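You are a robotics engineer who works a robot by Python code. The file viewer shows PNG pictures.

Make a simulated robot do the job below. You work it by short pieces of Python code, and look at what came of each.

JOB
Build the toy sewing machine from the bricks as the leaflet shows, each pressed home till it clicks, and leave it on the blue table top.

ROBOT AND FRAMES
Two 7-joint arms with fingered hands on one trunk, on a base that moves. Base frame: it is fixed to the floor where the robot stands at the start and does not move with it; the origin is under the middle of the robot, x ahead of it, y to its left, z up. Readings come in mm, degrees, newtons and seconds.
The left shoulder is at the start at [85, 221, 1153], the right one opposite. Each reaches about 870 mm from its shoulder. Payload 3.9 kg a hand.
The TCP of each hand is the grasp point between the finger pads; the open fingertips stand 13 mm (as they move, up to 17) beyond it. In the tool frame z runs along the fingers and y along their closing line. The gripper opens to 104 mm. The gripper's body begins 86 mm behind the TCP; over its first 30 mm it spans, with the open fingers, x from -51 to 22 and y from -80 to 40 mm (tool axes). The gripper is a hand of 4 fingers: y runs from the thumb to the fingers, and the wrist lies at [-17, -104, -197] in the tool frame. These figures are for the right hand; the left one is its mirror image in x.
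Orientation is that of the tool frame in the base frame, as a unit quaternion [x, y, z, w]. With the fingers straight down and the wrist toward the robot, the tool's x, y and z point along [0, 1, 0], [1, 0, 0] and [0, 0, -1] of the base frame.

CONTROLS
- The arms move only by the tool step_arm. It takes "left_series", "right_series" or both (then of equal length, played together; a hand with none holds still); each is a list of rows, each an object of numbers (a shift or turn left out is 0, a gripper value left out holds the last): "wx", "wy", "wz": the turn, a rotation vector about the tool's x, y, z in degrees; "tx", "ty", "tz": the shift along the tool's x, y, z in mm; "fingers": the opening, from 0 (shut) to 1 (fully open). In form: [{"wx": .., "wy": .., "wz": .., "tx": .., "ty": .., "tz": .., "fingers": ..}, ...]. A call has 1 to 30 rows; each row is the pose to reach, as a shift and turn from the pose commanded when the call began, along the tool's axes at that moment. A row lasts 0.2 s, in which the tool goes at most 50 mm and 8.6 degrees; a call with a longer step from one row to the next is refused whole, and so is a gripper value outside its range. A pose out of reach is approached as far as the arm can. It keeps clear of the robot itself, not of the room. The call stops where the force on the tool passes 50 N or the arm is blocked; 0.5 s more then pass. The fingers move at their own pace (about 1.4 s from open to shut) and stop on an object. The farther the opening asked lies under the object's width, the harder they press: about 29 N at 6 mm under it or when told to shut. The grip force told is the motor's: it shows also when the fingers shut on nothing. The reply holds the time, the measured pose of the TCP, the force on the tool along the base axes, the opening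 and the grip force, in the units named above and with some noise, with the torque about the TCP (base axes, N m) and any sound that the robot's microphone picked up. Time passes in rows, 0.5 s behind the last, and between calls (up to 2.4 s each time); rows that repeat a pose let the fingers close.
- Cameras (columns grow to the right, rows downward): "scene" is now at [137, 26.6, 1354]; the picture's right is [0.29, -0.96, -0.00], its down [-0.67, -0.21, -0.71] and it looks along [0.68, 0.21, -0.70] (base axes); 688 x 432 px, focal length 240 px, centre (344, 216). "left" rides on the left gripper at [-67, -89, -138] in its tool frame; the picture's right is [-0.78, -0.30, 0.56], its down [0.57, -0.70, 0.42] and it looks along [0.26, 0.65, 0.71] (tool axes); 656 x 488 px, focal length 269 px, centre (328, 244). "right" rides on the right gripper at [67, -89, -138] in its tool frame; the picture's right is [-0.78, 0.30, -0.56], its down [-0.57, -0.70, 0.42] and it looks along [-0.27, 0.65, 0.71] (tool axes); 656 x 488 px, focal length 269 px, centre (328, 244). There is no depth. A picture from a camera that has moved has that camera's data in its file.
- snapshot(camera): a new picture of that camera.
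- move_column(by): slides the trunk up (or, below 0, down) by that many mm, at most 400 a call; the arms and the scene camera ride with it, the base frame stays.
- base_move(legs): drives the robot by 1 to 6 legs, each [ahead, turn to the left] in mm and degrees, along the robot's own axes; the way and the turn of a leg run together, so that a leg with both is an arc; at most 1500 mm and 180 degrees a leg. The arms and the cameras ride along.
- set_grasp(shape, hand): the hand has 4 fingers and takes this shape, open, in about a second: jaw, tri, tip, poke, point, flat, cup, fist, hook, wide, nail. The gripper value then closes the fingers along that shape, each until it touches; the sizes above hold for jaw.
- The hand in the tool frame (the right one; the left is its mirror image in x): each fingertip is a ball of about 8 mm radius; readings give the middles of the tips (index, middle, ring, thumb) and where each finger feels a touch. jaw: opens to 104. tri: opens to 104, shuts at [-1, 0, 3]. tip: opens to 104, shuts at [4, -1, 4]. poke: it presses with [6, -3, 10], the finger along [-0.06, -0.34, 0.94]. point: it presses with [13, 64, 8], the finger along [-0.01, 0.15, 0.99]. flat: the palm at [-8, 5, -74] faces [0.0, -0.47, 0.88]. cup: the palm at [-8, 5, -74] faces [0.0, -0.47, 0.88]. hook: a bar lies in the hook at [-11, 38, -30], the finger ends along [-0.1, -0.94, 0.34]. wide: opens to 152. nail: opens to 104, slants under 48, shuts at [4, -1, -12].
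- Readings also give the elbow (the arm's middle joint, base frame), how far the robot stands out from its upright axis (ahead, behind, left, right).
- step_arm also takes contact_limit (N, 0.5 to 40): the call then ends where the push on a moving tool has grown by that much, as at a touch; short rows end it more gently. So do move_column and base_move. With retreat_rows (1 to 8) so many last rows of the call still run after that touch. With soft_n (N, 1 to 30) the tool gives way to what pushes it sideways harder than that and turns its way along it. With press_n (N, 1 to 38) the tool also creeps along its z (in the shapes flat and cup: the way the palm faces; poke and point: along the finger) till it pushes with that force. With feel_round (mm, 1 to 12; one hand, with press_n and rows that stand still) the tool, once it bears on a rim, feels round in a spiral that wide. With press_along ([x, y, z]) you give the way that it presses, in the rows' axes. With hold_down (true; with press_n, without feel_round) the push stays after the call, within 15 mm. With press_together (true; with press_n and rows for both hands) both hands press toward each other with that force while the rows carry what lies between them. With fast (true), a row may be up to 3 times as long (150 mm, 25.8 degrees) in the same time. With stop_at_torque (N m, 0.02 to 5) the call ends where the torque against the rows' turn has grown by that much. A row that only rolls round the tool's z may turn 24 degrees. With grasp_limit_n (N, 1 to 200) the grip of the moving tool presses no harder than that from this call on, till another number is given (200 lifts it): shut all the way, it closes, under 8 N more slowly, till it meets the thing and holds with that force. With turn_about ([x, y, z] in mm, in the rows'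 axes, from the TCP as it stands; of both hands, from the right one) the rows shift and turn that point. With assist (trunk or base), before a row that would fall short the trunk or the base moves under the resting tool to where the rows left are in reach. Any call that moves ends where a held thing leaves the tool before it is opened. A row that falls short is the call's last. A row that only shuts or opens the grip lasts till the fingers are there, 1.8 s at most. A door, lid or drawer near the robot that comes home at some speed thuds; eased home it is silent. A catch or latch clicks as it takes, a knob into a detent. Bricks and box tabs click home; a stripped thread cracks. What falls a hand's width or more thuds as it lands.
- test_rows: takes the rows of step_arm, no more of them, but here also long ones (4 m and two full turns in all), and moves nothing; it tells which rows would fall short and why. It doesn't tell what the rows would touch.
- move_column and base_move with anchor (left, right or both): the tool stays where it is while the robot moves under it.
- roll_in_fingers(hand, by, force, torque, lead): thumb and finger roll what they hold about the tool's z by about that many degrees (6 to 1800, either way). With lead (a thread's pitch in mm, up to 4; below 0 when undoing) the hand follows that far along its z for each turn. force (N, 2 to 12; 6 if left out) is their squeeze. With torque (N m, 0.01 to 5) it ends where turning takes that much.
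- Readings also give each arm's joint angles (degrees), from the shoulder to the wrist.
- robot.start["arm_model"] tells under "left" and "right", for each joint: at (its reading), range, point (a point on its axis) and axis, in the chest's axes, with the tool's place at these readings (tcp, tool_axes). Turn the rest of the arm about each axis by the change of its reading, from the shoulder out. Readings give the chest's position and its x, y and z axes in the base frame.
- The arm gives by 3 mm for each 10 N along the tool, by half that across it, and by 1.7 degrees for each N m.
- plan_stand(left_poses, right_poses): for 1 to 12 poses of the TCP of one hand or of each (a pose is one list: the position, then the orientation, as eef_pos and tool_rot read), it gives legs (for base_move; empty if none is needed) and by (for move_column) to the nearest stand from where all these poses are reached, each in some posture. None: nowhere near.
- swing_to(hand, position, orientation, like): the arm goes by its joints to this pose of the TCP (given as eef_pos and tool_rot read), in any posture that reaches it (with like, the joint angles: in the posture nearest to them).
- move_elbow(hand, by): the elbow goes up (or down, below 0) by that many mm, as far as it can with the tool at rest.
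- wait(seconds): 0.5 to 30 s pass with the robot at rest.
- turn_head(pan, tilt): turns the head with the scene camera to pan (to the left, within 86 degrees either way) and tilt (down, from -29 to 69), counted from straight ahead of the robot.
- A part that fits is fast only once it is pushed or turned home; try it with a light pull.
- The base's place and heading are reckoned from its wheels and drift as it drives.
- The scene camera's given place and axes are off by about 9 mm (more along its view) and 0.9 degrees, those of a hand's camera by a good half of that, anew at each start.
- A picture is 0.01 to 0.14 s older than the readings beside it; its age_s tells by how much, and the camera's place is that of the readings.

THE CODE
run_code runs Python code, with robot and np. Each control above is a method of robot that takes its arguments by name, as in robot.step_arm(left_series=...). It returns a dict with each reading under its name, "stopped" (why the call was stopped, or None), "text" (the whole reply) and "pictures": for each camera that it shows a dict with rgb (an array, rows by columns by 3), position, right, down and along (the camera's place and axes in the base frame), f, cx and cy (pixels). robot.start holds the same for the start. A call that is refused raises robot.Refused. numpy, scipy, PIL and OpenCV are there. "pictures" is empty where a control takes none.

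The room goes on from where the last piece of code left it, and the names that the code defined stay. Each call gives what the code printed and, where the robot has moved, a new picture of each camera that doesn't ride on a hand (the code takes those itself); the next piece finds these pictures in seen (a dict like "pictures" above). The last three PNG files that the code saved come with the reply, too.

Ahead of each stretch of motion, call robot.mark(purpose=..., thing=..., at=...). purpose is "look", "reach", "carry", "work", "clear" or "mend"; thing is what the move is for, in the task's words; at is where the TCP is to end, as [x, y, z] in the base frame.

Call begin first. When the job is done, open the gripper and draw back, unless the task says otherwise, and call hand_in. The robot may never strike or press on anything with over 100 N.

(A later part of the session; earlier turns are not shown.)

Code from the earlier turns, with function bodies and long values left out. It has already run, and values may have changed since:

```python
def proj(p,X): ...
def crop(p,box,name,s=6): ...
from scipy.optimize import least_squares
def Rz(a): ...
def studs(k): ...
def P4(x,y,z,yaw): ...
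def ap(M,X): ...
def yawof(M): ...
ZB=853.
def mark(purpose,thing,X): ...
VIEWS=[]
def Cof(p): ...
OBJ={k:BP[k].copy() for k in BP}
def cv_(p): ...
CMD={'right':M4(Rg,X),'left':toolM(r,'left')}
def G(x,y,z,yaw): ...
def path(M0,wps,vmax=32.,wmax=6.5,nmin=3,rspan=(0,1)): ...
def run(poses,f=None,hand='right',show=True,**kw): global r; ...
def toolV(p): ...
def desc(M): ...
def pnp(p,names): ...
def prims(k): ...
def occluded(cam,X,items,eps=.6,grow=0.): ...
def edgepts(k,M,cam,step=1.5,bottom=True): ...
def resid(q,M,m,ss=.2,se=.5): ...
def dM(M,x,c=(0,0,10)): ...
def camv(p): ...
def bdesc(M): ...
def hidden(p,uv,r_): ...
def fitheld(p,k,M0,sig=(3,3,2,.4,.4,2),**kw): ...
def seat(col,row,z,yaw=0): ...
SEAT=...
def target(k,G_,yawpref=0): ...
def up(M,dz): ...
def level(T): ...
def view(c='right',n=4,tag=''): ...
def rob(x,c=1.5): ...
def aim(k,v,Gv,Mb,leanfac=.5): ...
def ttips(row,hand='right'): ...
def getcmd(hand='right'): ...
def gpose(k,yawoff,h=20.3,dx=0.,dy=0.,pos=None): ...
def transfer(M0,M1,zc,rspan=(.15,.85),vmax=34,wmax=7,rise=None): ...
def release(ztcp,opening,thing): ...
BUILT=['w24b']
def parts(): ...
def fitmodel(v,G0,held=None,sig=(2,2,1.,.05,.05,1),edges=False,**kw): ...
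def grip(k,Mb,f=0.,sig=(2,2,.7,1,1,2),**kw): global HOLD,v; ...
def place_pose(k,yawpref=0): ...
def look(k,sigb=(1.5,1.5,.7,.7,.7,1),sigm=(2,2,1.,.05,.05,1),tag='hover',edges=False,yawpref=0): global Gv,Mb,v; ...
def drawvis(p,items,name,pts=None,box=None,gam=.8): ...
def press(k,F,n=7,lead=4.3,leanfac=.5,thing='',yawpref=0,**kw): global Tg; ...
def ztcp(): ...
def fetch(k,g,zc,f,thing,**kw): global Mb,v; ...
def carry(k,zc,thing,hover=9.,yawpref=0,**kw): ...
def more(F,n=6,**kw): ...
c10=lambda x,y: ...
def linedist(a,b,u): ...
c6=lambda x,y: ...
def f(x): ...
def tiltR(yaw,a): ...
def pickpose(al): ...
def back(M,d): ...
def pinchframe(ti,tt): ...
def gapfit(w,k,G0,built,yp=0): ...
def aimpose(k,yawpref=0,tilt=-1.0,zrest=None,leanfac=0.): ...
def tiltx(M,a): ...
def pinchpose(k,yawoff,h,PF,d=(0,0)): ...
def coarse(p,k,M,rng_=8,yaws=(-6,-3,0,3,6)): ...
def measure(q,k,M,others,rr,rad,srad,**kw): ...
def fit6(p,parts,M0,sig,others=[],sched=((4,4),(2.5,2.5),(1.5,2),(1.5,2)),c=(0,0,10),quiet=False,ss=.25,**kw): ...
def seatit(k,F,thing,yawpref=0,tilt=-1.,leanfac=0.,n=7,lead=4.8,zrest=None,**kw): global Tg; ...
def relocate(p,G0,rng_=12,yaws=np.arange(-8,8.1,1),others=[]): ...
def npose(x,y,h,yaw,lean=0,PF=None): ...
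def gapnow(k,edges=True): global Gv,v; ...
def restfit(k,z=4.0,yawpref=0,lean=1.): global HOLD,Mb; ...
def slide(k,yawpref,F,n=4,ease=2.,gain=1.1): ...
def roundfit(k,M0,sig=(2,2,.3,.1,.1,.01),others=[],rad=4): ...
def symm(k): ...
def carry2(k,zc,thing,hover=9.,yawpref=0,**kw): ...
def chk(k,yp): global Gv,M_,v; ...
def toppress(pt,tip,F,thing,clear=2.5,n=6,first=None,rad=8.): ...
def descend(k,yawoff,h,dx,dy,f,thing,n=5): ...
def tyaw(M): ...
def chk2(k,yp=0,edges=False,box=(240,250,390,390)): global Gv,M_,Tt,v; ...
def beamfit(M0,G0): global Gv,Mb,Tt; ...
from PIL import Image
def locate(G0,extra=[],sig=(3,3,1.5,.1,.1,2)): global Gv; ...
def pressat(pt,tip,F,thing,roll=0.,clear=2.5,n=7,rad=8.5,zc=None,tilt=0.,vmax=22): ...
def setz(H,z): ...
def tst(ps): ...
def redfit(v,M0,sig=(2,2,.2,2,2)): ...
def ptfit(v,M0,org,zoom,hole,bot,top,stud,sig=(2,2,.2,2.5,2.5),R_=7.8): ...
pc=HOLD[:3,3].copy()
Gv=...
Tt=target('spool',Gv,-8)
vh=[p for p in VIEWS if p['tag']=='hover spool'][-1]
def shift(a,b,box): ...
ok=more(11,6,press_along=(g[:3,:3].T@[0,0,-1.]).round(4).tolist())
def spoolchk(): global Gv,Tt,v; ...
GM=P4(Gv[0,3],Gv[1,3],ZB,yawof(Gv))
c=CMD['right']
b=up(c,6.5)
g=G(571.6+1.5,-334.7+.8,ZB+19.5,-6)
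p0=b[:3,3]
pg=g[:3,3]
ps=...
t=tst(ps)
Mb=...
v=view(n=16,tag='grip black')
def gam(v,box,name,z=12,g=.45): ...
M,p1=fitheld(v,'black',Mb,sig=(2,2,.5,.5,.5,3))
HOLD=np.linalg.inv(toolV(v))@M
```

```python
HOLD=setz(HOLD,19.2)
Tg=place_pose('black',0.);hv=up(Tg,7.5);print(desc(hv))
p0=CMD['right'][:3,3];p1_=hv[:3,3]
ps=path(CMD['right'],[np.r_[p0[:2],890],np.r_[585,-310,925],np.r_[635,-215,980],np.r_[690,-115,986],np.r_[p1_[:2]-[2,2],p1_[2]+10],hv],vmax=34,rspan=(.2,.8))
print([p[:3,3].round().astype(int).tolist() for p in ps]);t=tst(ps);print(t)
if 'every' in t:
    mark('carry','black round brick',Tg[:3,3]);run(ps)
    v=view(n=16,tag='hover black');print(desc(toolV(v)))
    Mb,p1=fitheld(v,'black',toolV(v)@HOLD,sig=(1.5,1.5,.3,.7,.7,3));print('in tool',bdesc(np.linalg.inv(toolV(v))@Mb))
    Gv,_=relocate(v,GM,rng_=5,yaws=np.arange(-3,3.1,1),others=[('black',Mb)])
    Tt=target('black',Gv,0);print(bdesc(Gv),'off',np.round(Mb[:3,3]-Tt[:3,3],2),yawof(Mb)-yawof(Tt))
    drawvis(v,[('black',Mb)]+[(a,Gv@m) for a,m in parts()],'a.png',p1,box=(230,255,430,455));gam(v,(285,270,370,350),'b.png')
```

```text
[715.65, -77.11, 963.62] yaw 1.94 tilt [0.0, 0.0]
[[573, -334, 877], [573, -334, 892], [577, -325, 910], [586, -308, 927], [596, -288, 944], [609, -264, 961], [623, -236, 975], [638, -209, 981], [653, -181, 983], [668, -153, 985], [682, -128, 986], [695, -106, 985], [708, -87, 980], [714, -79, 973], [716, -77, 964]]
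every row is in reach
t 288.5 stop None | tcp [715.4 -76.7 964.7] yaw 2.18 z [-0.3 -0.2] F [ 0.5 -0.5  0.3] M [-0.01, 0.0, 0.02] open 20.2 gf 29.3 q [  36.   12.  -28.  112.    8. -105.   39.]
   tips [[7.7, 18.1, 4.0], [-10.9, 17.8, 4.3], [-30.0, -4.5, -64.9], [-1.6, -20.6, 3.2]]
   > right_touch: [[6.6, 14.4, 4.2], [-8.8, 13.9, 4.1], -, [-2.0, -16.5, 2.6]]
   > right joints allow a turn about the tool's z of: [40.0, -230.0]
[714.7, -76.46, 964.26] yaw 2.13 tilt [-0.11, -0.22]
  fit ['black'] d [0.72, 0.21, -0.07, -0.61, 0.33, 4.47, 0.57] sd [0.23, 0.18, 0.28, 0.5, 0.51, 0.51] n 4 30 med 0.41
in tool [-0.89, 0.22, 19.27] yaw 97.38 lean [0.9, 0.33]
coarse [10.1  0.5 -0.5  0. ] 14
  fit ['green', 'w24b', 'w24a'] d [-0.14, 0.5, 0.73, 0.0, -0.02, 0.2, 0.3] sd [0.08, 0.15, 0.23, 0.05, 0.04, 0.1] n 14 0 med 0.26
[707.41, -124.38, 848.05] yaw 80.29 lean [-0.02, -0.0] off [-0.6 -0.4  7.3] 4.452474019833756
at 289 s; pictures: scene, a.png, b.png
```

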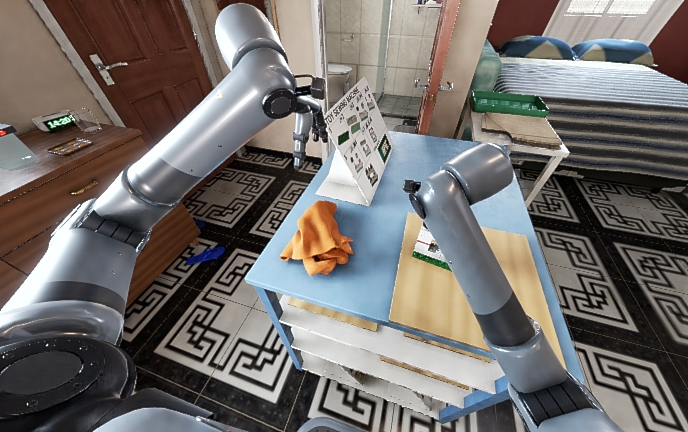

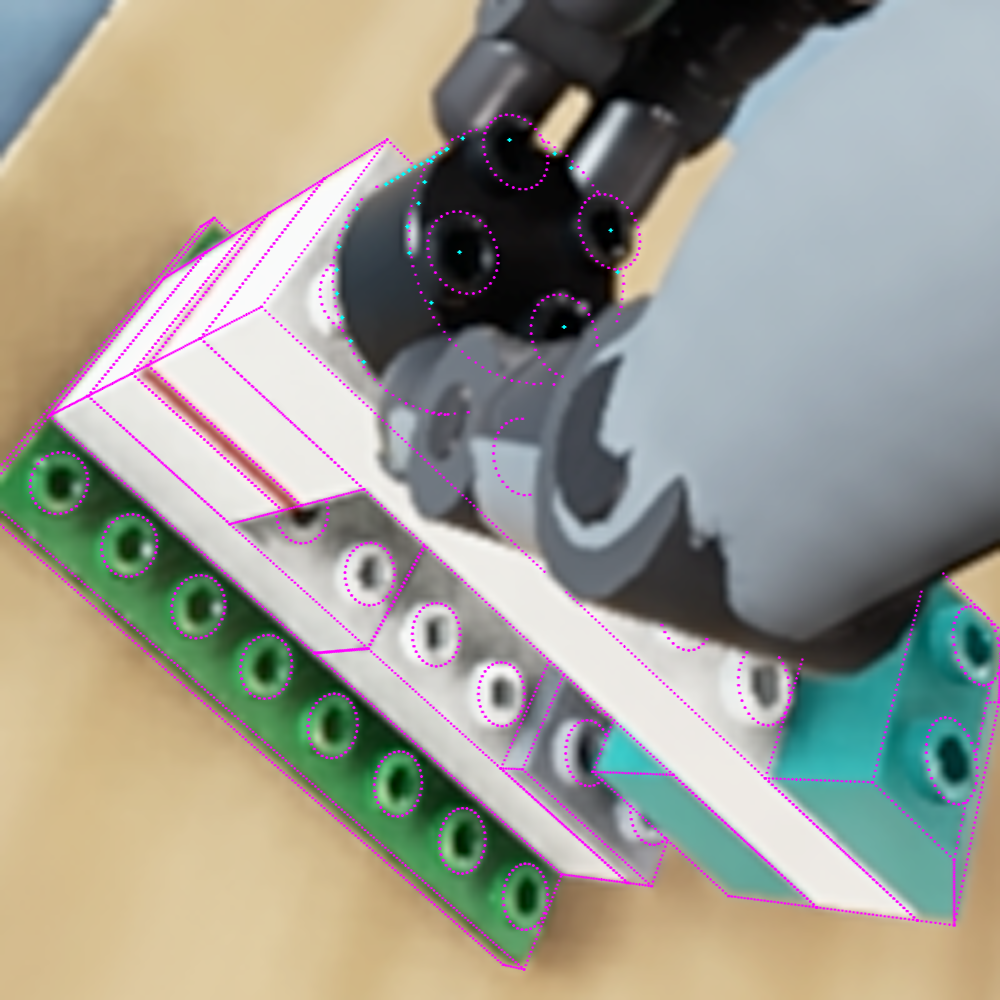

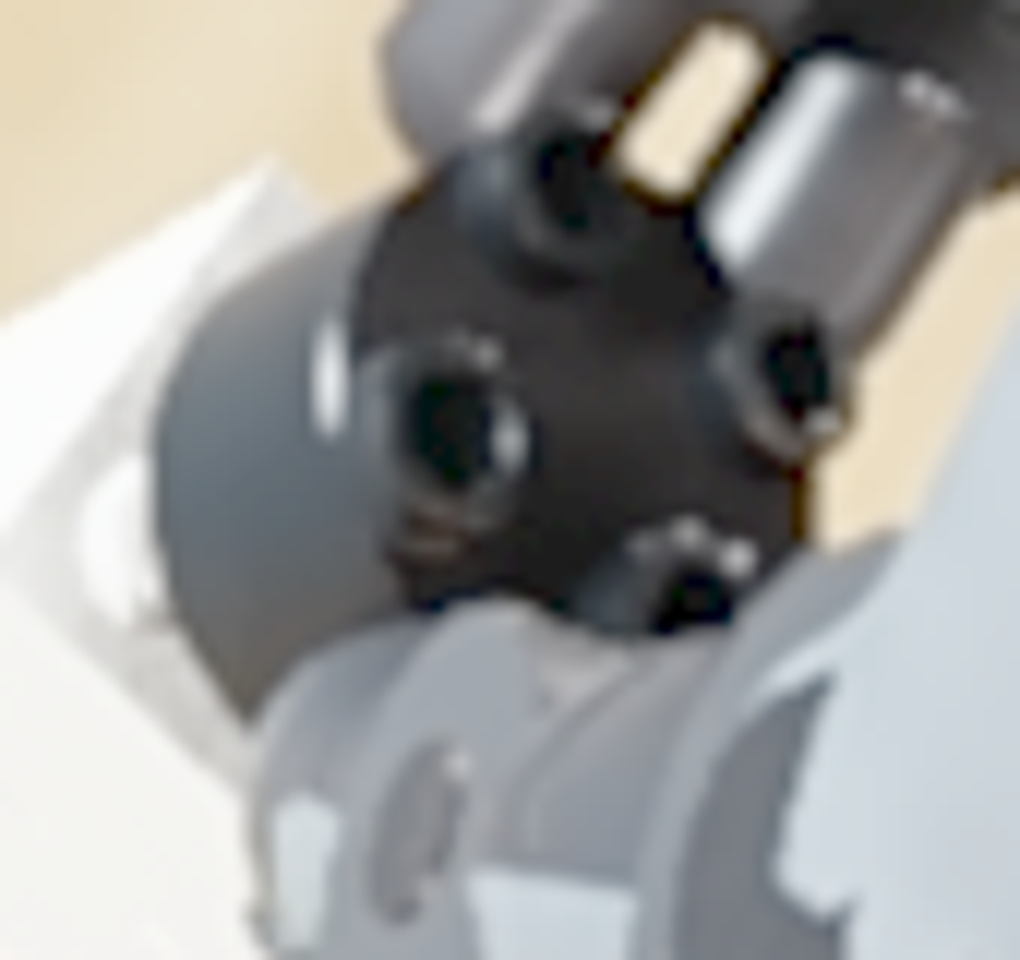

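```python
def studyaw(v,M0,pts,org,zoom):
    q=cv_(v);U=np.array(pts,float)/zoom+org;S_=studs('black');idx=[np.linalg.norm(proj(q,ap(M0,S_))-u,axis=1).argmin() for u in U]
    s=least_squares(lambda y:(proj(q,ap(dM(M0,np.r_[y[:2],0,0,0,y[2]]),S_[idx]))-U).ravel(),np.zeros(3));M=dM(M0,np.r_[s.x[:2],0,0,0,s.x[2]]);print(idx,s.x.round(2),s.fun.round(2),bdesc(np.linalg.inv(toolV(v))@M));return M
M3=studyaw(v,Mb,[(572,190),(795,378),(452,430)],(285,270),12)
M4_=studyaw(v,Mb,[(572,190),(795,378),(452,430),(700,610)],(285,270),12)
vg=[p for p in VIEWS if p['tag']=='grip black'][-1];studyaw(vg,toolV(vg)@HOLD,[(568,198),(797,385),(447,428)],(285,270),12)
va=[p for p in VIEWS if p['tag']=='at black'][-1];studyaw(va,P4(571.06,-333.61,847.18,-12.9),[(433,362),(570,470),(362,503),(507,618)],(270,235),7)
vv=dict(v);vv['rgb']=(255*(v['rgb']/255.)**.45).astype(np.uint8);drawvis(vv,[('black',M4_)],'a.png',box=(300,272,365,335))
G2,p2=fit6(v,parts(),Gv,(2,2,2,.15,.15,1),others=[('black',Mb)],c=(48,0,90),useedges=True,sched=((2,2.2),(1.5,2)))
for Gx in (Gv,G2):
    Tt=target('black',Gx,0);print(bdesc(Gx),'off',np.round(Mb[:3,3]-Tt[:3,3],2),np.round(M4_[:3,3]-Tt[:3,3],2),yawof(M4_)-yawof(Tt))
```

```text
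[np.int64(3), np.int64(2), np.int64(1)] [-0.4  0.1  0.5] [ 0.1 -0.2  0.3 -0.1 -0.3  0.2] [-0.75, -0.15, 19.27] yaw 96.86 lean [0.9, 0.32]
[np.int64(3), np.int64(2), np.int64(1), np.int64(0)] [-0.   0.1  1.3] [ 0.  -0.6  0.4 -0.7 -0.1 -0.  -0.3  1.1] [-0.77, 0.18, 19.27] yaw 96.09 lean [0.91, 0.3]
[np.int64(3), np.int64(2), np.int64(1)] [0.1 0.6 4.1] [ 0.4 -0.6 -0.1  0.1 -0.3  0.4] [-0.34, -0.43, 19.2] yaw 97.75 lean [0.28, 0.01]
[np.int64(3), np.int64(2), np.int64(1), np.int64(0)] [0.  0.4 0.6] [ 0.3 -0.3 -0.4 -0.1  0.2  0.2 -0.2  0.1] [-0.24, -0.71, 19.3] yaw 96.14 lean [-0.06, 0.08]
  fit ['green', 'w24b', 'w24a'] d [0.35, -0.77, -0.35, 0.16, 0.15, 0.06, 0.3] sd [0.07, 0.07, 0.11, 0.06, 0.04, 0.04] n 14 1143 med 0.27
[707.41, -124.38, 848.05] yaw 80.29 lean [-0.02, -0.0] off [-0.6 -0.4  7.3] [-0.6 -0.2  7.3] 5.7433456316477685
[707.59, -124.9, 847.59] yaw 80.36 lean [0.13, -0.16] off [-0.9  0.4  7.7] [-1.   0.5  7.7] 5.680182474386605
at 289 s; pictures: a.png
```

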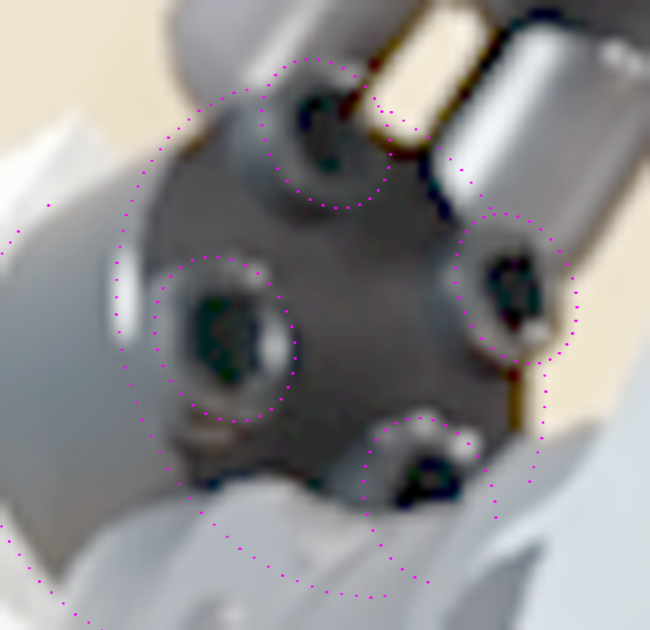

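```python
Mb=M3.copy();Mb[:2,3]=(M3[:2,3]+M4_[:2,3])/2;Mb=dM(Mb,np.r_[0,0,0,0,0,.15]);HOLD=np.linalg.inv(toolV(v))@Mb;vb=v
Gv[:3,3]=(Gv[:3,3]+G2[:3,3])/2;GM=P4(Gv[0,3],Gv[1,3],ZB,yawof(Gv));Tt=target('black',Gv,0)
d=Tt[:3,3]-Mb[:3,3];dy=yawof(Tt)-yawof(Mb);pc=HOLD[:3,3].copy();print(d.round(2),dy)
g=dM(CMD['right'],np.r_[d[0],d[1],d[2]+5.3,0,0.4,dy],pc);print(desc(g));mark('work','black round brick',g[:3,3]-[0,0,5.3])
run(path(CMD['right'],[g],nmin=2));v=view(n=12,tag='low black');Mb=toolV(v)@HOLD
G1,p2=fit6(v,parts(),Gv,(2,2,2,.1,.1,1),others=[('black',Mb)],c=(48,0,90),useedges=False,sched=((3,3),(2,2.2),(1.5,2)))
G2,p2=fit6(v,parts(),G1,(2,2,2,.15,.15,1),others=[('black',Mb)],c=(48,0,90),useedges=True,sched=((2,2.2),(1.5,2)))
for Gx in (G1,G2):
    Tt=target('black',Gx,0);print(bdesc(Gx),'off',np.round(Mb[:3,3]-Tt[:3,3],2),yawof(Mb)-yawof(Tt))
vv=dict(v);vv['rgb']=(255*(v['rgb']/255.)**.6).astype(np.uint8);drawvis(vv,[('black',Mb)]+[(a,G2@m) for a,m in parts()],'a.png',box=(255,265,370,365))
```

```text
[ 0.9 -0.  -7.6] -5.126459196083612
[716.71, -77.15, 961.36] yaw -3.18 tilt [-0.4, 0.02]
t 289.4 stop None | tcp [716.6 -77.4 960.4] yaw -3.04 z [-0.2  0. ] F [-0.4  1.1  0. ] M [0.0, -0.02, -0.02] open 20.1 gf 28.9 q [  37.   13.  -30.  111.    6. -107.   45.]
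   tips [[7.7, 18.1, 4.0], [-10.9, 17.8, 4.3], [-30.0, -4.5, -64.9], [1.2, -22.6, 3.7]]
   > right_touch: [[5.8, 13.7, 4.0], [-8.1, 12.9, 3.6], -, [0.0, -16.1, 2.8]]
   > right joints allow a turn about the tool's z of: [20.0, -230.0]
  fit ['green', 'w24b', 'w24a'] d [0.35, 0.51, 0.52, -0.03, -0.02, 0.05, 0.3] sd [0.18, 0.23, 0.26, 0.09, 0.08, 0.11] n 13 0 med 0.26
  fit ['green', 'w24b', 'w24a'] d [0.33, -1.02, -0.49, 0.3, 0.12, 0.06, 0.28] sd [0.07, 0.07, 0.12, 0.06, 0.04, 0.04] n 13 1061 med 0.3
[707.92, -124.18, 848.36] yaw 80.34 lean [-0.04, 0.03] off [ 0.8 -0.6  3.9] -0.2392112234411936
[708.11, -124.73, 847.64] yaw 80.40 lean [0.09, -0.28] off [0.5 0.4 4.4] -0.302490795317933
at 289 s; pictures: scene, a.png
```

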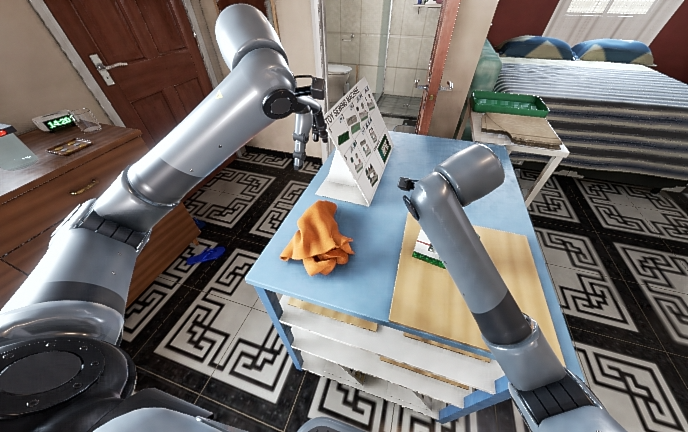

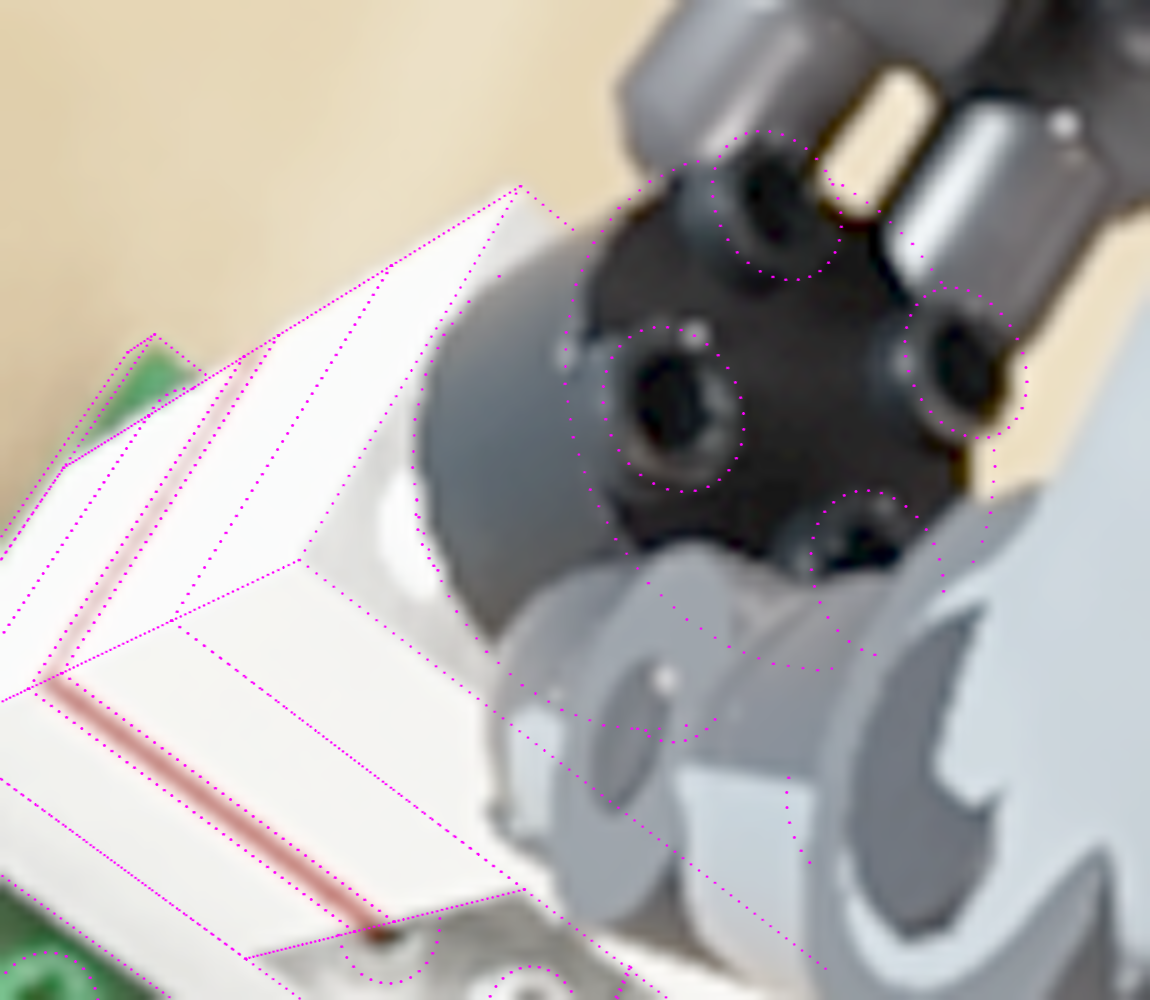

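```python
g=dM(CMD['right'],np.r_[-.55,0,0.2,0,0.3,0.2],pc);run([g],show=False)
ok=more(22,8,press_along=(g[:3,:3].T@[0,0,-1.]).round(4).tolist());print(ok)
def blackchk():
    global v,Gv,Tt,G2,Mb
    v=view(n=12,tag='black pressed');M=toolV(v)@HOLD
    Gv,p2=fit6(v,parts(),Gv,(2,2,2,.1,.1,1),others=[('black',M)],c=(48,0,90),useedges=False,sched=((3,3),(2,2.2),(1.5,2)))
    G2,p2=fit6(v,parts(),Gv,(2,2,2,.15,.15,1),others=[('black',M)],c=(48,0,90),useedges=True,sched=((2,2.2),(1.5,2)))
    for Gx in (Gv,G2):
        Tt=target('black',Gx,0);print(bdesc(Gx),'off if unmoved',np.round(M[:3,3]-Tt[:3,3],2),yawof(M)-yawof(Tt))
    vv=dict(v);vv['rgb']=(255*(v['rgb']/255.)**.6).astype(np.uint8);drawvis(vv,[('black',Tt)]+[(a,G2@m) for a,m in parts()],'a.png',box=(255,265,370,365))
blackchk()
```

```text
t 291.6 stop None | tcp [716.1 -75.9 953.7] yaw -3.13 z [0.4 0. ] F [ 0.9  0.2 21.1] M [-0.05, -0.05, -0.02] open 21.3 gf 28.6 q [  36.   13.  -30.  111.    5. -105.   45.]
   tips [[7.5, 18.1, 3.5], [-10.9, 17.8, 4.3], [-30.0, -4.5, -64.9], [0.1, -21.1, 2.5]]
   > right_touch: [[6.0, 14.1, 2.6], [-7.4, 13.9, 3.9], -, [0.0, -16.0, 1.5]]
   > right joints allow a turn about the tool's z of: [30.0, -230.0]
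   > heard: click
cmd [716.08, -76.61, 942.57] yaw -2.96 tilt [-0.71, 0.04]
True
  fit ['green', 'w24b', 'w24a'] d [-0.42, 2.01, 0.55, -0.02, 0.04, -0.68, 0.3] sd [0.17, 0.21, 0.23, 0.09, 0.07, 0.11] n 13 0 med 0.4
  fit ['green', 'w24b', 'w24a'] d [0.46, -0.78, -0.31, 0.2, 0.25, 0.04, 0.28] sd [0.07, 0.07, 0.12, 0.06, 0.04, 0.04] n 13 1064 med 0.3
[706.46, -122.55, 848.4] yaw 79.61 lean [0.02, 0.02] off if unmoved [ 0.  -0.8 -1.8] 0.4770492938313673
[706.55, -123.02, 847.96] yaw 79.65 lean [0.27, -0.19] off if unmoved [-0.5 -0.  -1.5] 0.433771145803032
at 292 s; pictures: scene, a.png
```

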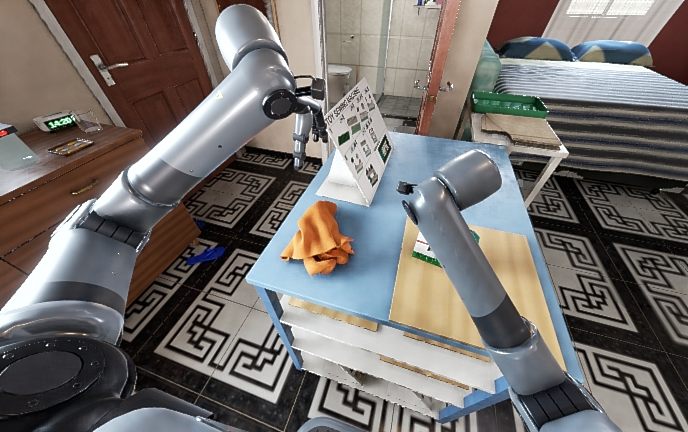

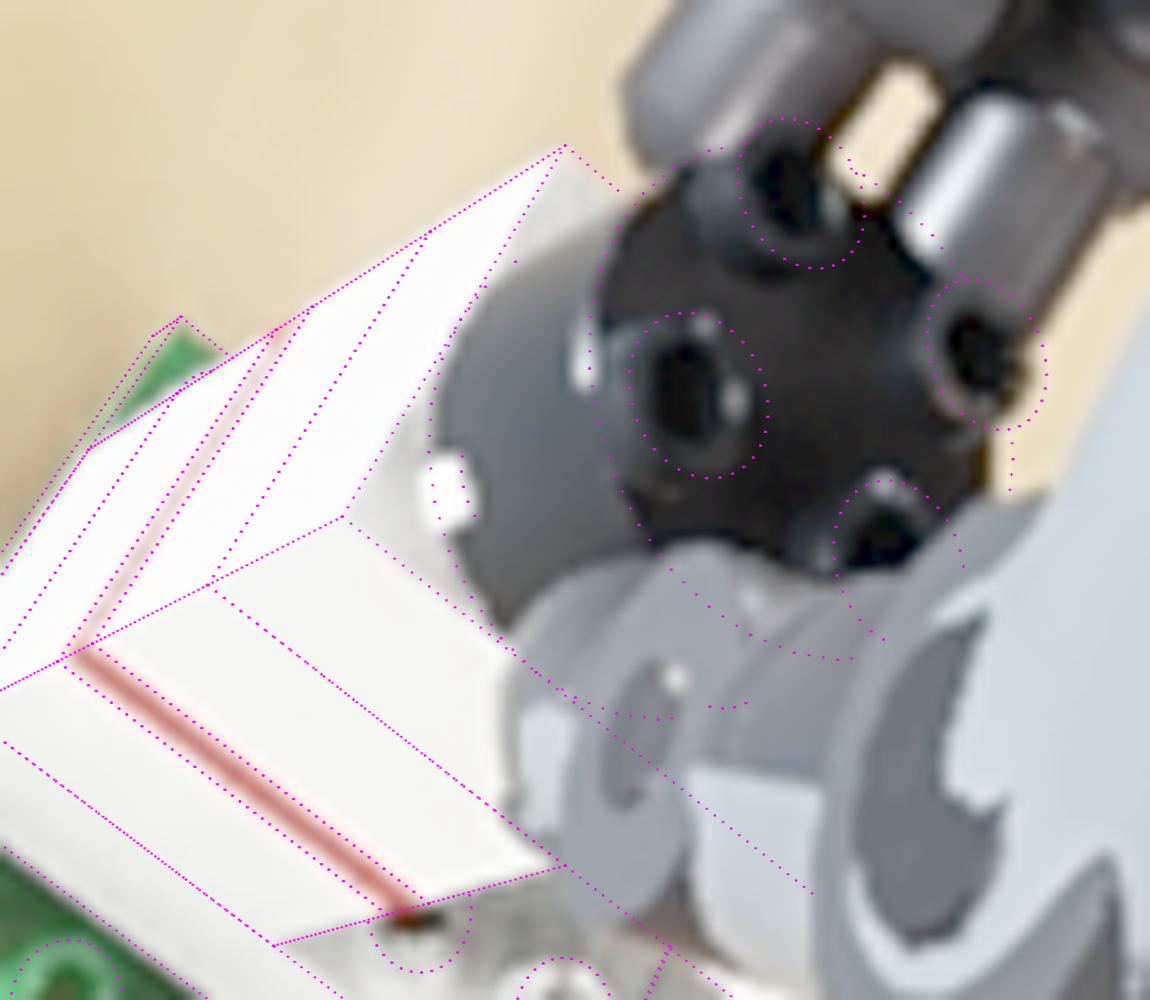

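```python
BUILT.append('black');Gv[:3,3]=(Gv[:3,3]+G2[:3,3])/2;GM=P4(Gv[0,3],Gv[1,3],ZB,yawof(Gv));print(bdesc(GM))
s=view('scene',n=6)
def onz(q,uv,z):
    C=Cof(q);d=C@np.array([(uv[0]-q['cx'])/q['f'],(uv[1]-q['cy'])/q['f'],1.]);p=np.array(q['position']);return (p+d*(z-p[2])/d[2]).round(0)
qs=cv_(s)
for n,uv in dict(board_farleft=(407.5,212),board_farright=(526,235.5),board_nearleft=(389.5,320),leaflet_near=(368,206),leaflet_far=(394,158),table_farright=(505,145),table_farleft=(395,131),cloth_right=(355,245),green_nl=(413,256)).items(): print(n,onz(qs,uv,ZB))
va=[p for p in VIEWS if p['tag']=='at slope'][-1];print('board corner (hand cam)',onz(cv_(va),(260+95/6,215+38/6),ZB),onz(cv_(va),(260+695/6,215+430/6),ZB))
Image.fromarray(va['rgb']).resize((1312,976),Image.LANCZOS).save('a.png');crop(s,(330,110,600,400),'b.png',4)
```

```text
[706.51, -122.79, 847.32] yaw 79.61 lean [0.0, 0.0]
board_farleft [842. -18. 847.]
board_farright [ 846. -345.  847.]
board_nearleft [499. -22. 847.]
leaflet_near [832. 104. 847.]
leaflet_far [1143.   71.  847.]
table_farright [1394. -370.  847.]
table_farleft [1385.  105.  847.]
cloth_right [670. 100. 847.]
green_nl [680. -52. 847.]
board corner (hand cam) [857. -30. 847.] [ 857. -123.  847.]
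at 292 s; pictures: a.png, b.png
```

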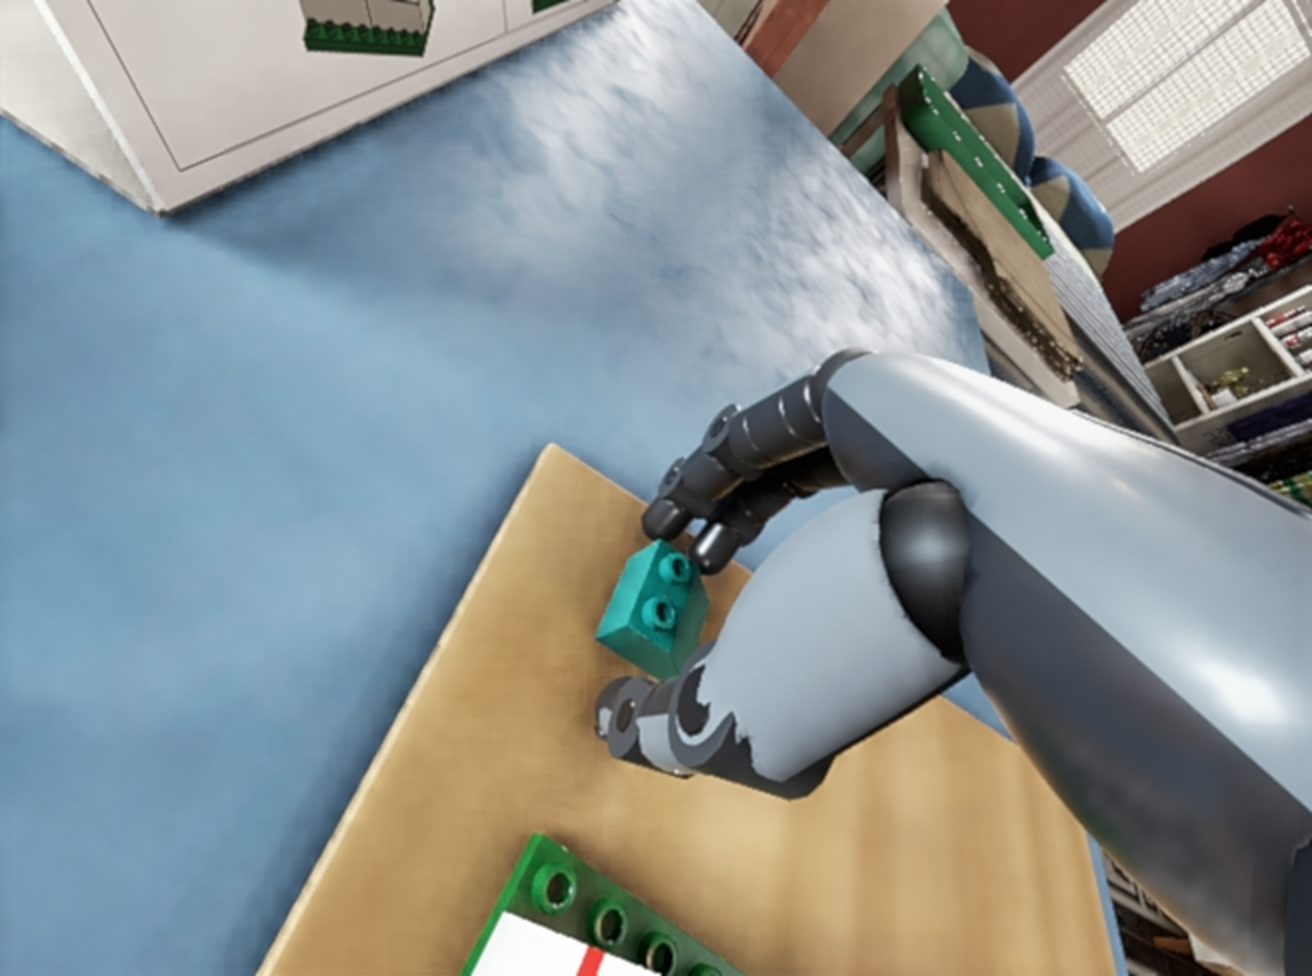

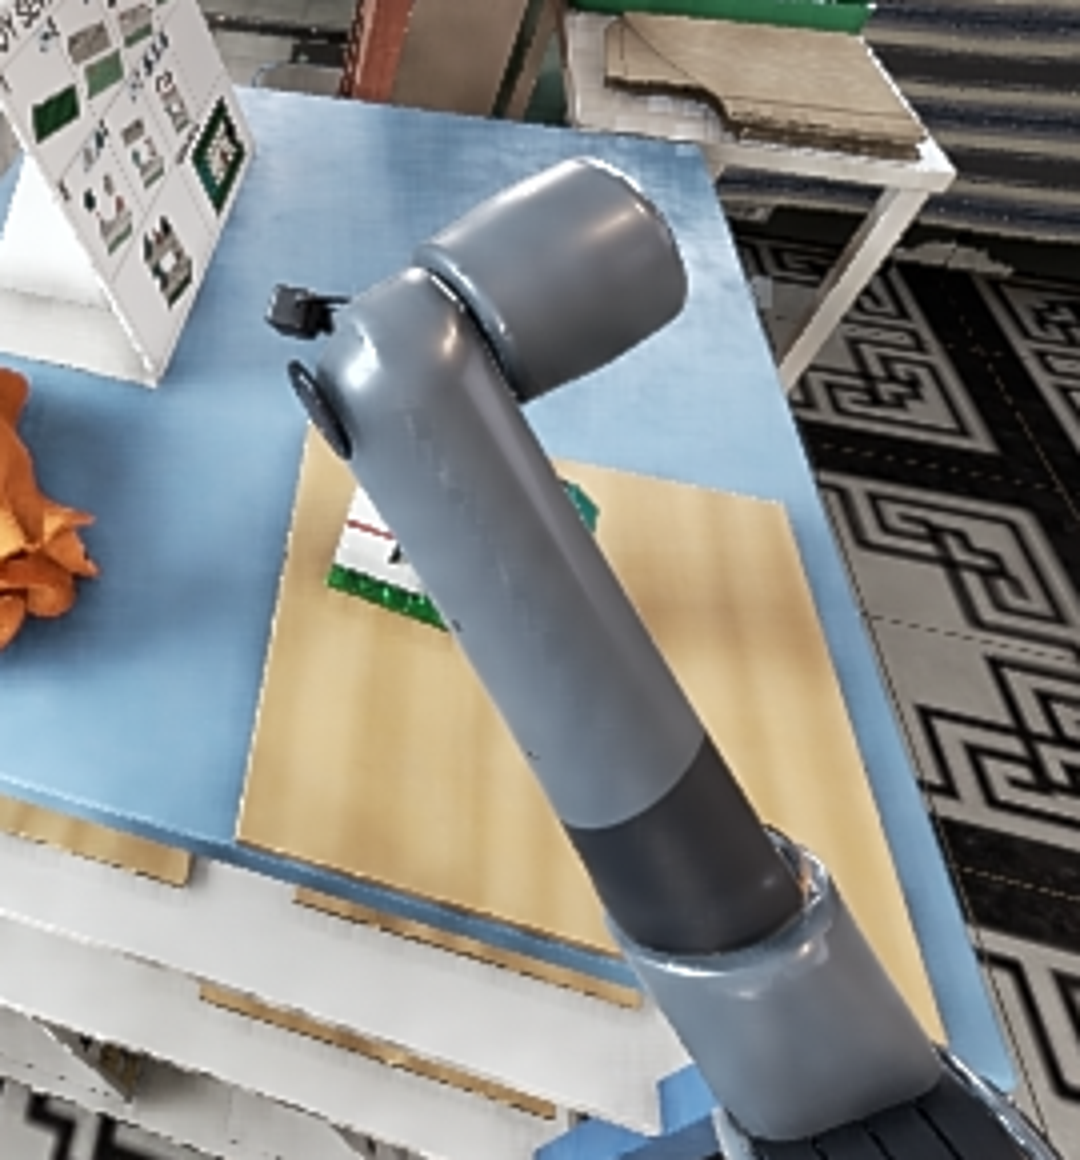

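```python
c=CMD['right'];b=up(c,11.5);ym=yawof(GM)-90
pg=ap(GM,[5,0,0]);g=G(pg[0]+.3,pg[1]-.8,ZB+89.6-2.5,ym);print(desc(g))
dst=G(916,-128,g[2,3]+15,-2)
ps=path(b,[np.r_[b[:2,3]*.45+g[:2,3]*.55,b[2,3]-2],g],vmax=16,nmin=4,rspan=(0,.7))
t=tst([b]+ps+[up(g,15),dst,up(dst,-22)]);print(t,[p[:3,3].round().astype(int).tolist() for p in ps])
if 'every' in t:
    mark('clear','black round brick',b[:3,3]);run([up(c,6),b,b],[0,0,.48],show=False)
    mark('reach','toy sewing machine',g[:3,3]);run(ps)
    v=view(n=6,tag='straddle model');Gv,_=relocate(v,GM,rng_=5,yaws=np.arange(-3,3.1,1));print(bdesc(Gv),'beam in tool',bdesc(np.linalg.inv(toolV(v))@Gv@SEAT['w28']))
    drawvis(v,[(a,Gv@m) for a,m in parts()],'a.png',box=(170,170,440,430))
```

```text
[707.71, -118.67, 934.42] yaw -10.39 tilt [0.0, 0.0]
every row is in reach [[714, -86, 954], [711, -101, 952], [709, -113, 943], [708, -119, 934]]
t 294.9 stop None | tcp [ 708.7 -119.7  933.6] yaw -10.29 z [0.1 0.1] F [ 0.5 -0.1 -0.8] M [0.04, -0.01, 0.0] open 49.4 gf 0.0 q [  30.   15.  -29.  114.    2. -106.   48.]
   tips [[9.3, 31.3, 3.6], [-11.2, 31.9, 3.9], [-30.8, -6.2, -54.2], [0.2, -33.7, 3.1]]
   > right joints allow a turn about the tool's z of: [20.0, -240.0]
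coarse [12.4 -1.  -1.   0. ] 18
  fit ['green', 'w24b', 'w24a'] d [-0.23, 0.6, 0.88, -0.01, 0.02, 0.01, 0.3] sd [0.08, 0.11, 0.23, 0.04, 0.04, 0.1] n 17 0 med 0.3
[707.08, -123.36, 848.2] yaw 79.62 lean [0.02, 0.01] beam in tool [-4.0, -0.12, 16.0] yaw -0.07 lean [-0.02, 0.24]
at 295 s; pictures: scene, a.png
```

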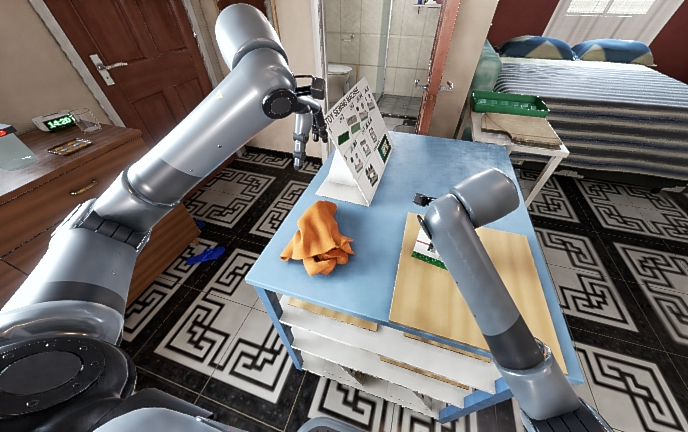

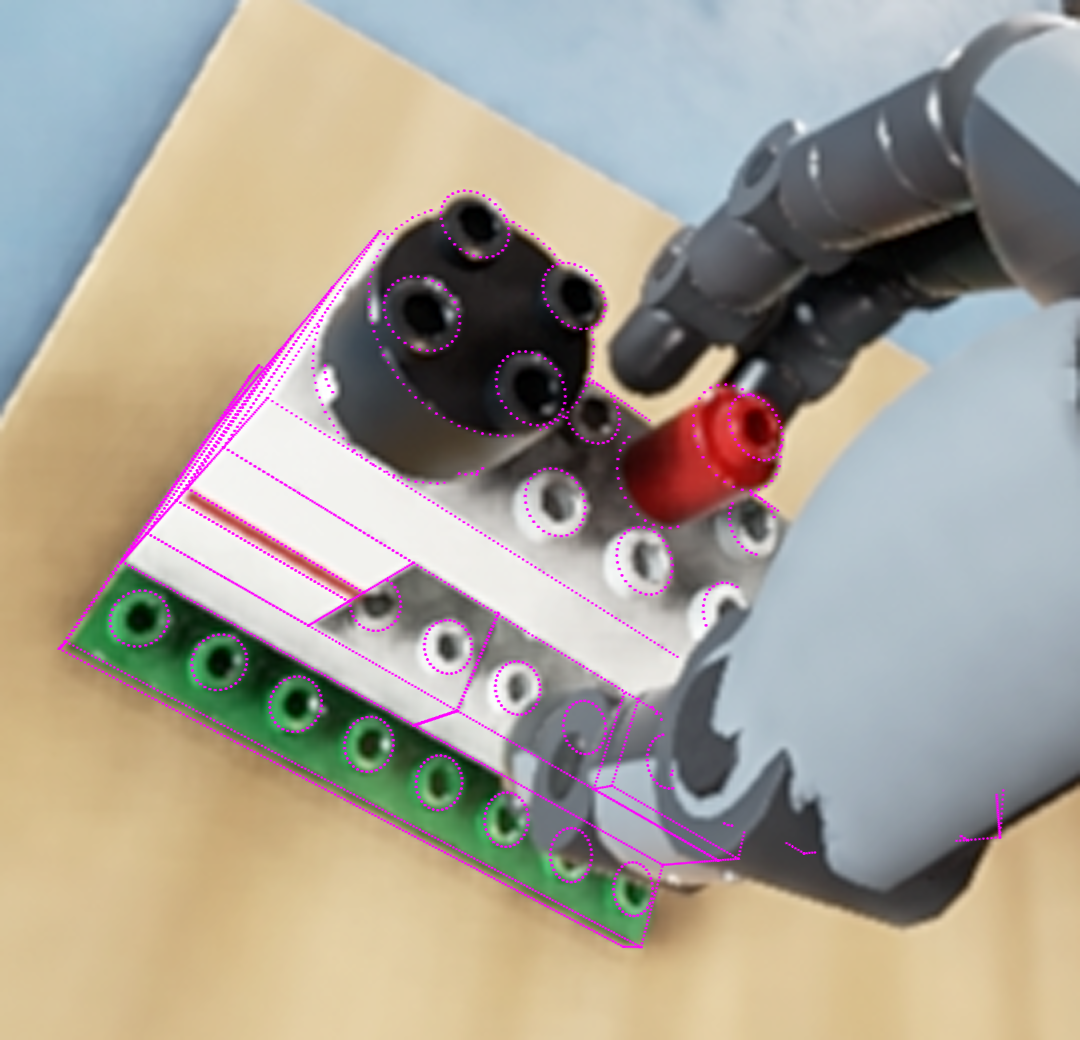

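```python
run([CMD['right']],0.,show=False);c=CMD['right']
dst=G(916,-128,c[2,3]+8,-2);mark('carry','toy sewing machine',dst[:3,3]-[0,0,11])
run([up(c,2),up(c,7),up(c,14)])
v=view(n=6,tag='lifted');Gl,p2=fit6(v,parts(),up(Gv,13),(3,3,3,2,2,2),c=(0,0,80),useedges=False,sched=((4,4),(2.5,2.5),(1.5,2)));print(bdesc(Gl),'beam in tool',bdesc(np.linalg.inv(toolV(v))@Gl@SEAT['w28']))
drawvis(v,[(a,Gl@m) for a,m in parts()],'a.png',p2,box=(170,170,440,430))
```

```text
t 297.7 stop None | tcp [ 707.  -118.2  948. ] yaw -10.29 z [0. 0.] F [-0.2 -0.2 -0.8] M [0.0, 0.0, -0.02] open 22.9 gf 28.7 q [  31.   15.  -28.  115.    2. -108.   47.]
   tips [[9.3, 19.9, 4.4], [-11.3, 19.4, 4.4], [-29.9, -4.8, -63.8], [0.2, -21.3, 3.6]]
   > right_touch: [[9.2, 15.1, 3.9], [-10.9, 15.0, 4.1], -, [0.2, -17.2, 3.3]]
   > right joints allow a turn about the tool's z of: [30.0, -240.0]
  fit ['green', 'w24b', 'w24a'] d [-0.19, 0.47, 0.41, 0.21, -0.01, 0.21, 0.3] sd [0.17, 0.14, 0.34, 0.06, 0.1, 0.11] n 17 0 med 0.31
[706.9, -122.59, 861.61] yaw 79.83 lean [0.01, -0.2] beam in tool [-4.16, -0.87, 14.96] yaw -0.23 lean [-0.23, 0.13]
at 298 s; pictures: scene, a.png
```

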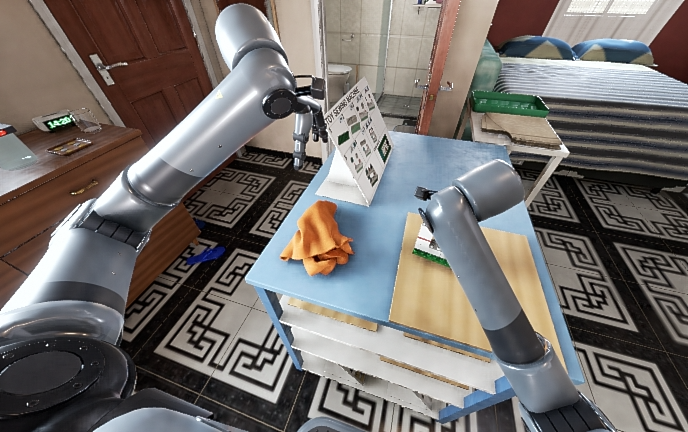

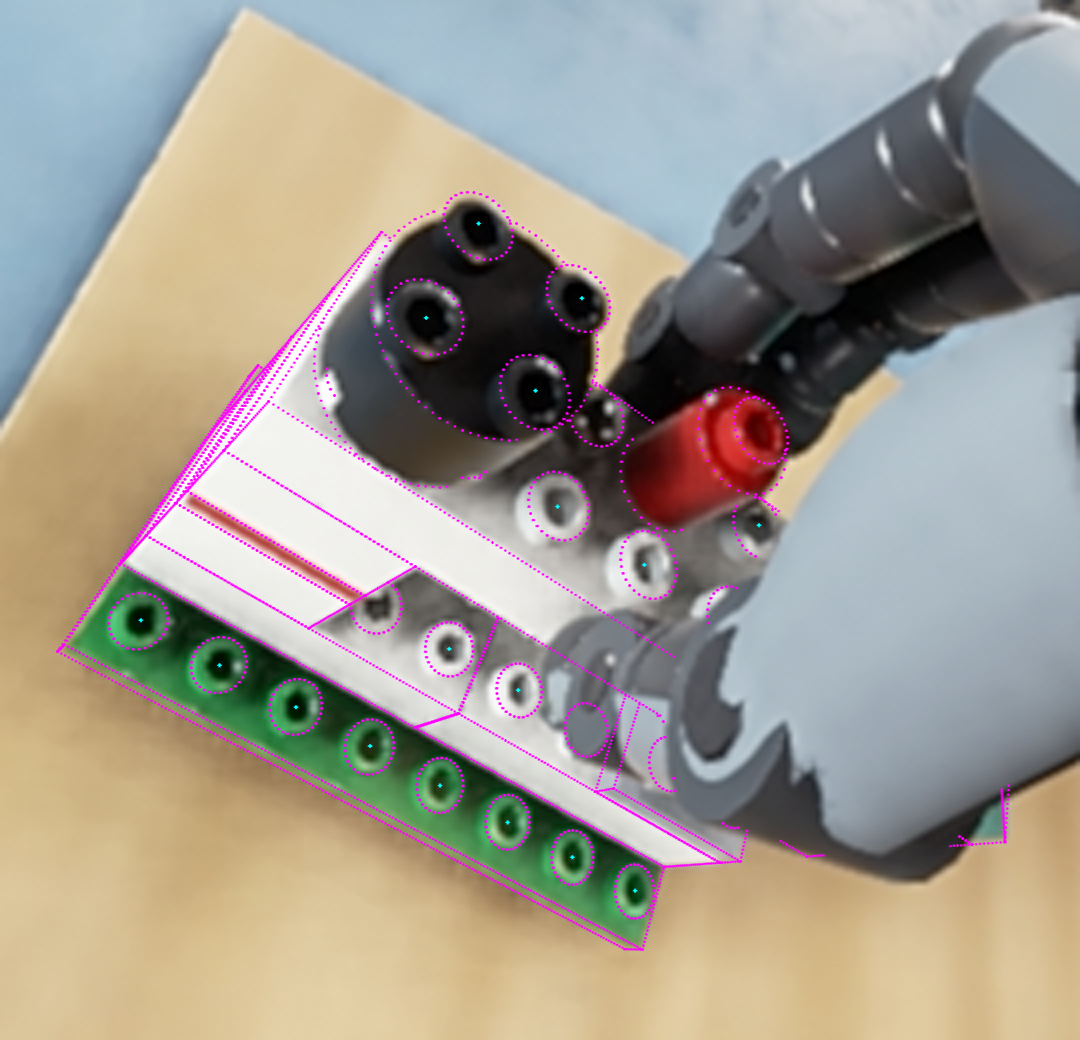

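```python
c=CMD['right'];dst=G(917,-128,c[2,3]-8,-2)
ps=path(c,[np.r_[770,-121,c[2,3]+3],np.r_[895,-127,c[2,3]],dst],vmax=30);print([p[:3,3].round().astype(int).tolist() for p in ps]);t=tst(ps);print(t)
if 'every' in t:
    run(ps)
    run([up(dst,-z) for z in (4,8,11,14,17,20)],contact_limit=3.);CMD['right']=getcmd();print(desc(CMD['right']))
    v=view(n=6,tag='set down');Gs,p2=fit6(v,parts(),toolV(v)@np.linalg.inv(toolV(VIEWS[-2]))@Gl,(3,3,3,2,2,2),c=(0,0,80),useedges=False,sched=((4,4),(2.5,2.5),(1.5,2)));print(bdesc(Gs))
    Image.fromarray(v['rgb']).resize((1312,976),Image.LANCZOS).save('a.png')
```

```text
[[717, -119, 949], [735, -120, 950], [758, -120, 951], [784, -122, 951], [813, -123, 951], [842, -124, 951], [869, -126, 950], [892, -127, 949], [908, -128, 945], [917, -128, 940]]
every row is in reach
t 300.5 stop None | tcp [ 916.  -127.7  940.4] yaw -1.99 z [0.2 0.1] F [ 2.1  0.8 -0.5] M [-0.01, 0.0, 0.01] open 22.9 gf 28.3 q [ 60.  14. -23.  59.  17. -76.  32.]
   tips [[9.3, 19.9, 4.4], [-10.8, 18.9, 3.6], [-30.0, -4.1, -65.1], [1.7, -22.1, 2.7]]
   > right_touch: [[8.7, 14.7, 3.1], [-10.9, 15.0, 3.5], -, [0.5, -17.3, 3.1]]
   > right joints allow a turn about the tool's z of: [50.0, -50.0]
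t 302.3 stop stopped in row 6 (right hand): the force on the tool changed by as much as was asked; the commanded pose now lies on the row's line, as far along as the tool got | tcp [ 917.5 -128.3  925.4] yaw -1.99 z [0.2 0.1] F [0.5 0.8 0. ] M [0.03, -0.01, -0.01] open 22.9 gf 29.1 q [ 59.  13. -24.  58.  17. -75.  32.]
   tips [[9.3, 19.9, 4.4], [-10.8, 18.9, 3.6], [-30.0, -4.1, -65.1], [1.7, -22.1, 2.7]]
   > right_touch: [[9.1, 15.3, 3.1], [-11.0, 14.7, 3.9], -, [1.2, -16.6, 3.4]]
   > right joints allow a turn about the tool's z of: [50.0, -50.0]
   > stopped in row 6 (right hand): the force on the tool changed by as much as was asked; the commanded pose now lies on the row's line, as far along as the tool got
[917.02, -127.92, 924.86] yaw -1.99 tilt [0.0, -0.02]
  fit ['green', 'w24b', 'w24a'] d [0.24, 0.29, -0.62, -0.19, 0.2, -1.59, 0.3] sd [0.17, 0.11, 0.3, 0.06, 0.1, 0.1] n 16 0 med 0.54
[915.97, -131.41, 840.48] yaw 86.60 lean [0.03, -0.01]
at 302 s; pictures: scene, a.png
```

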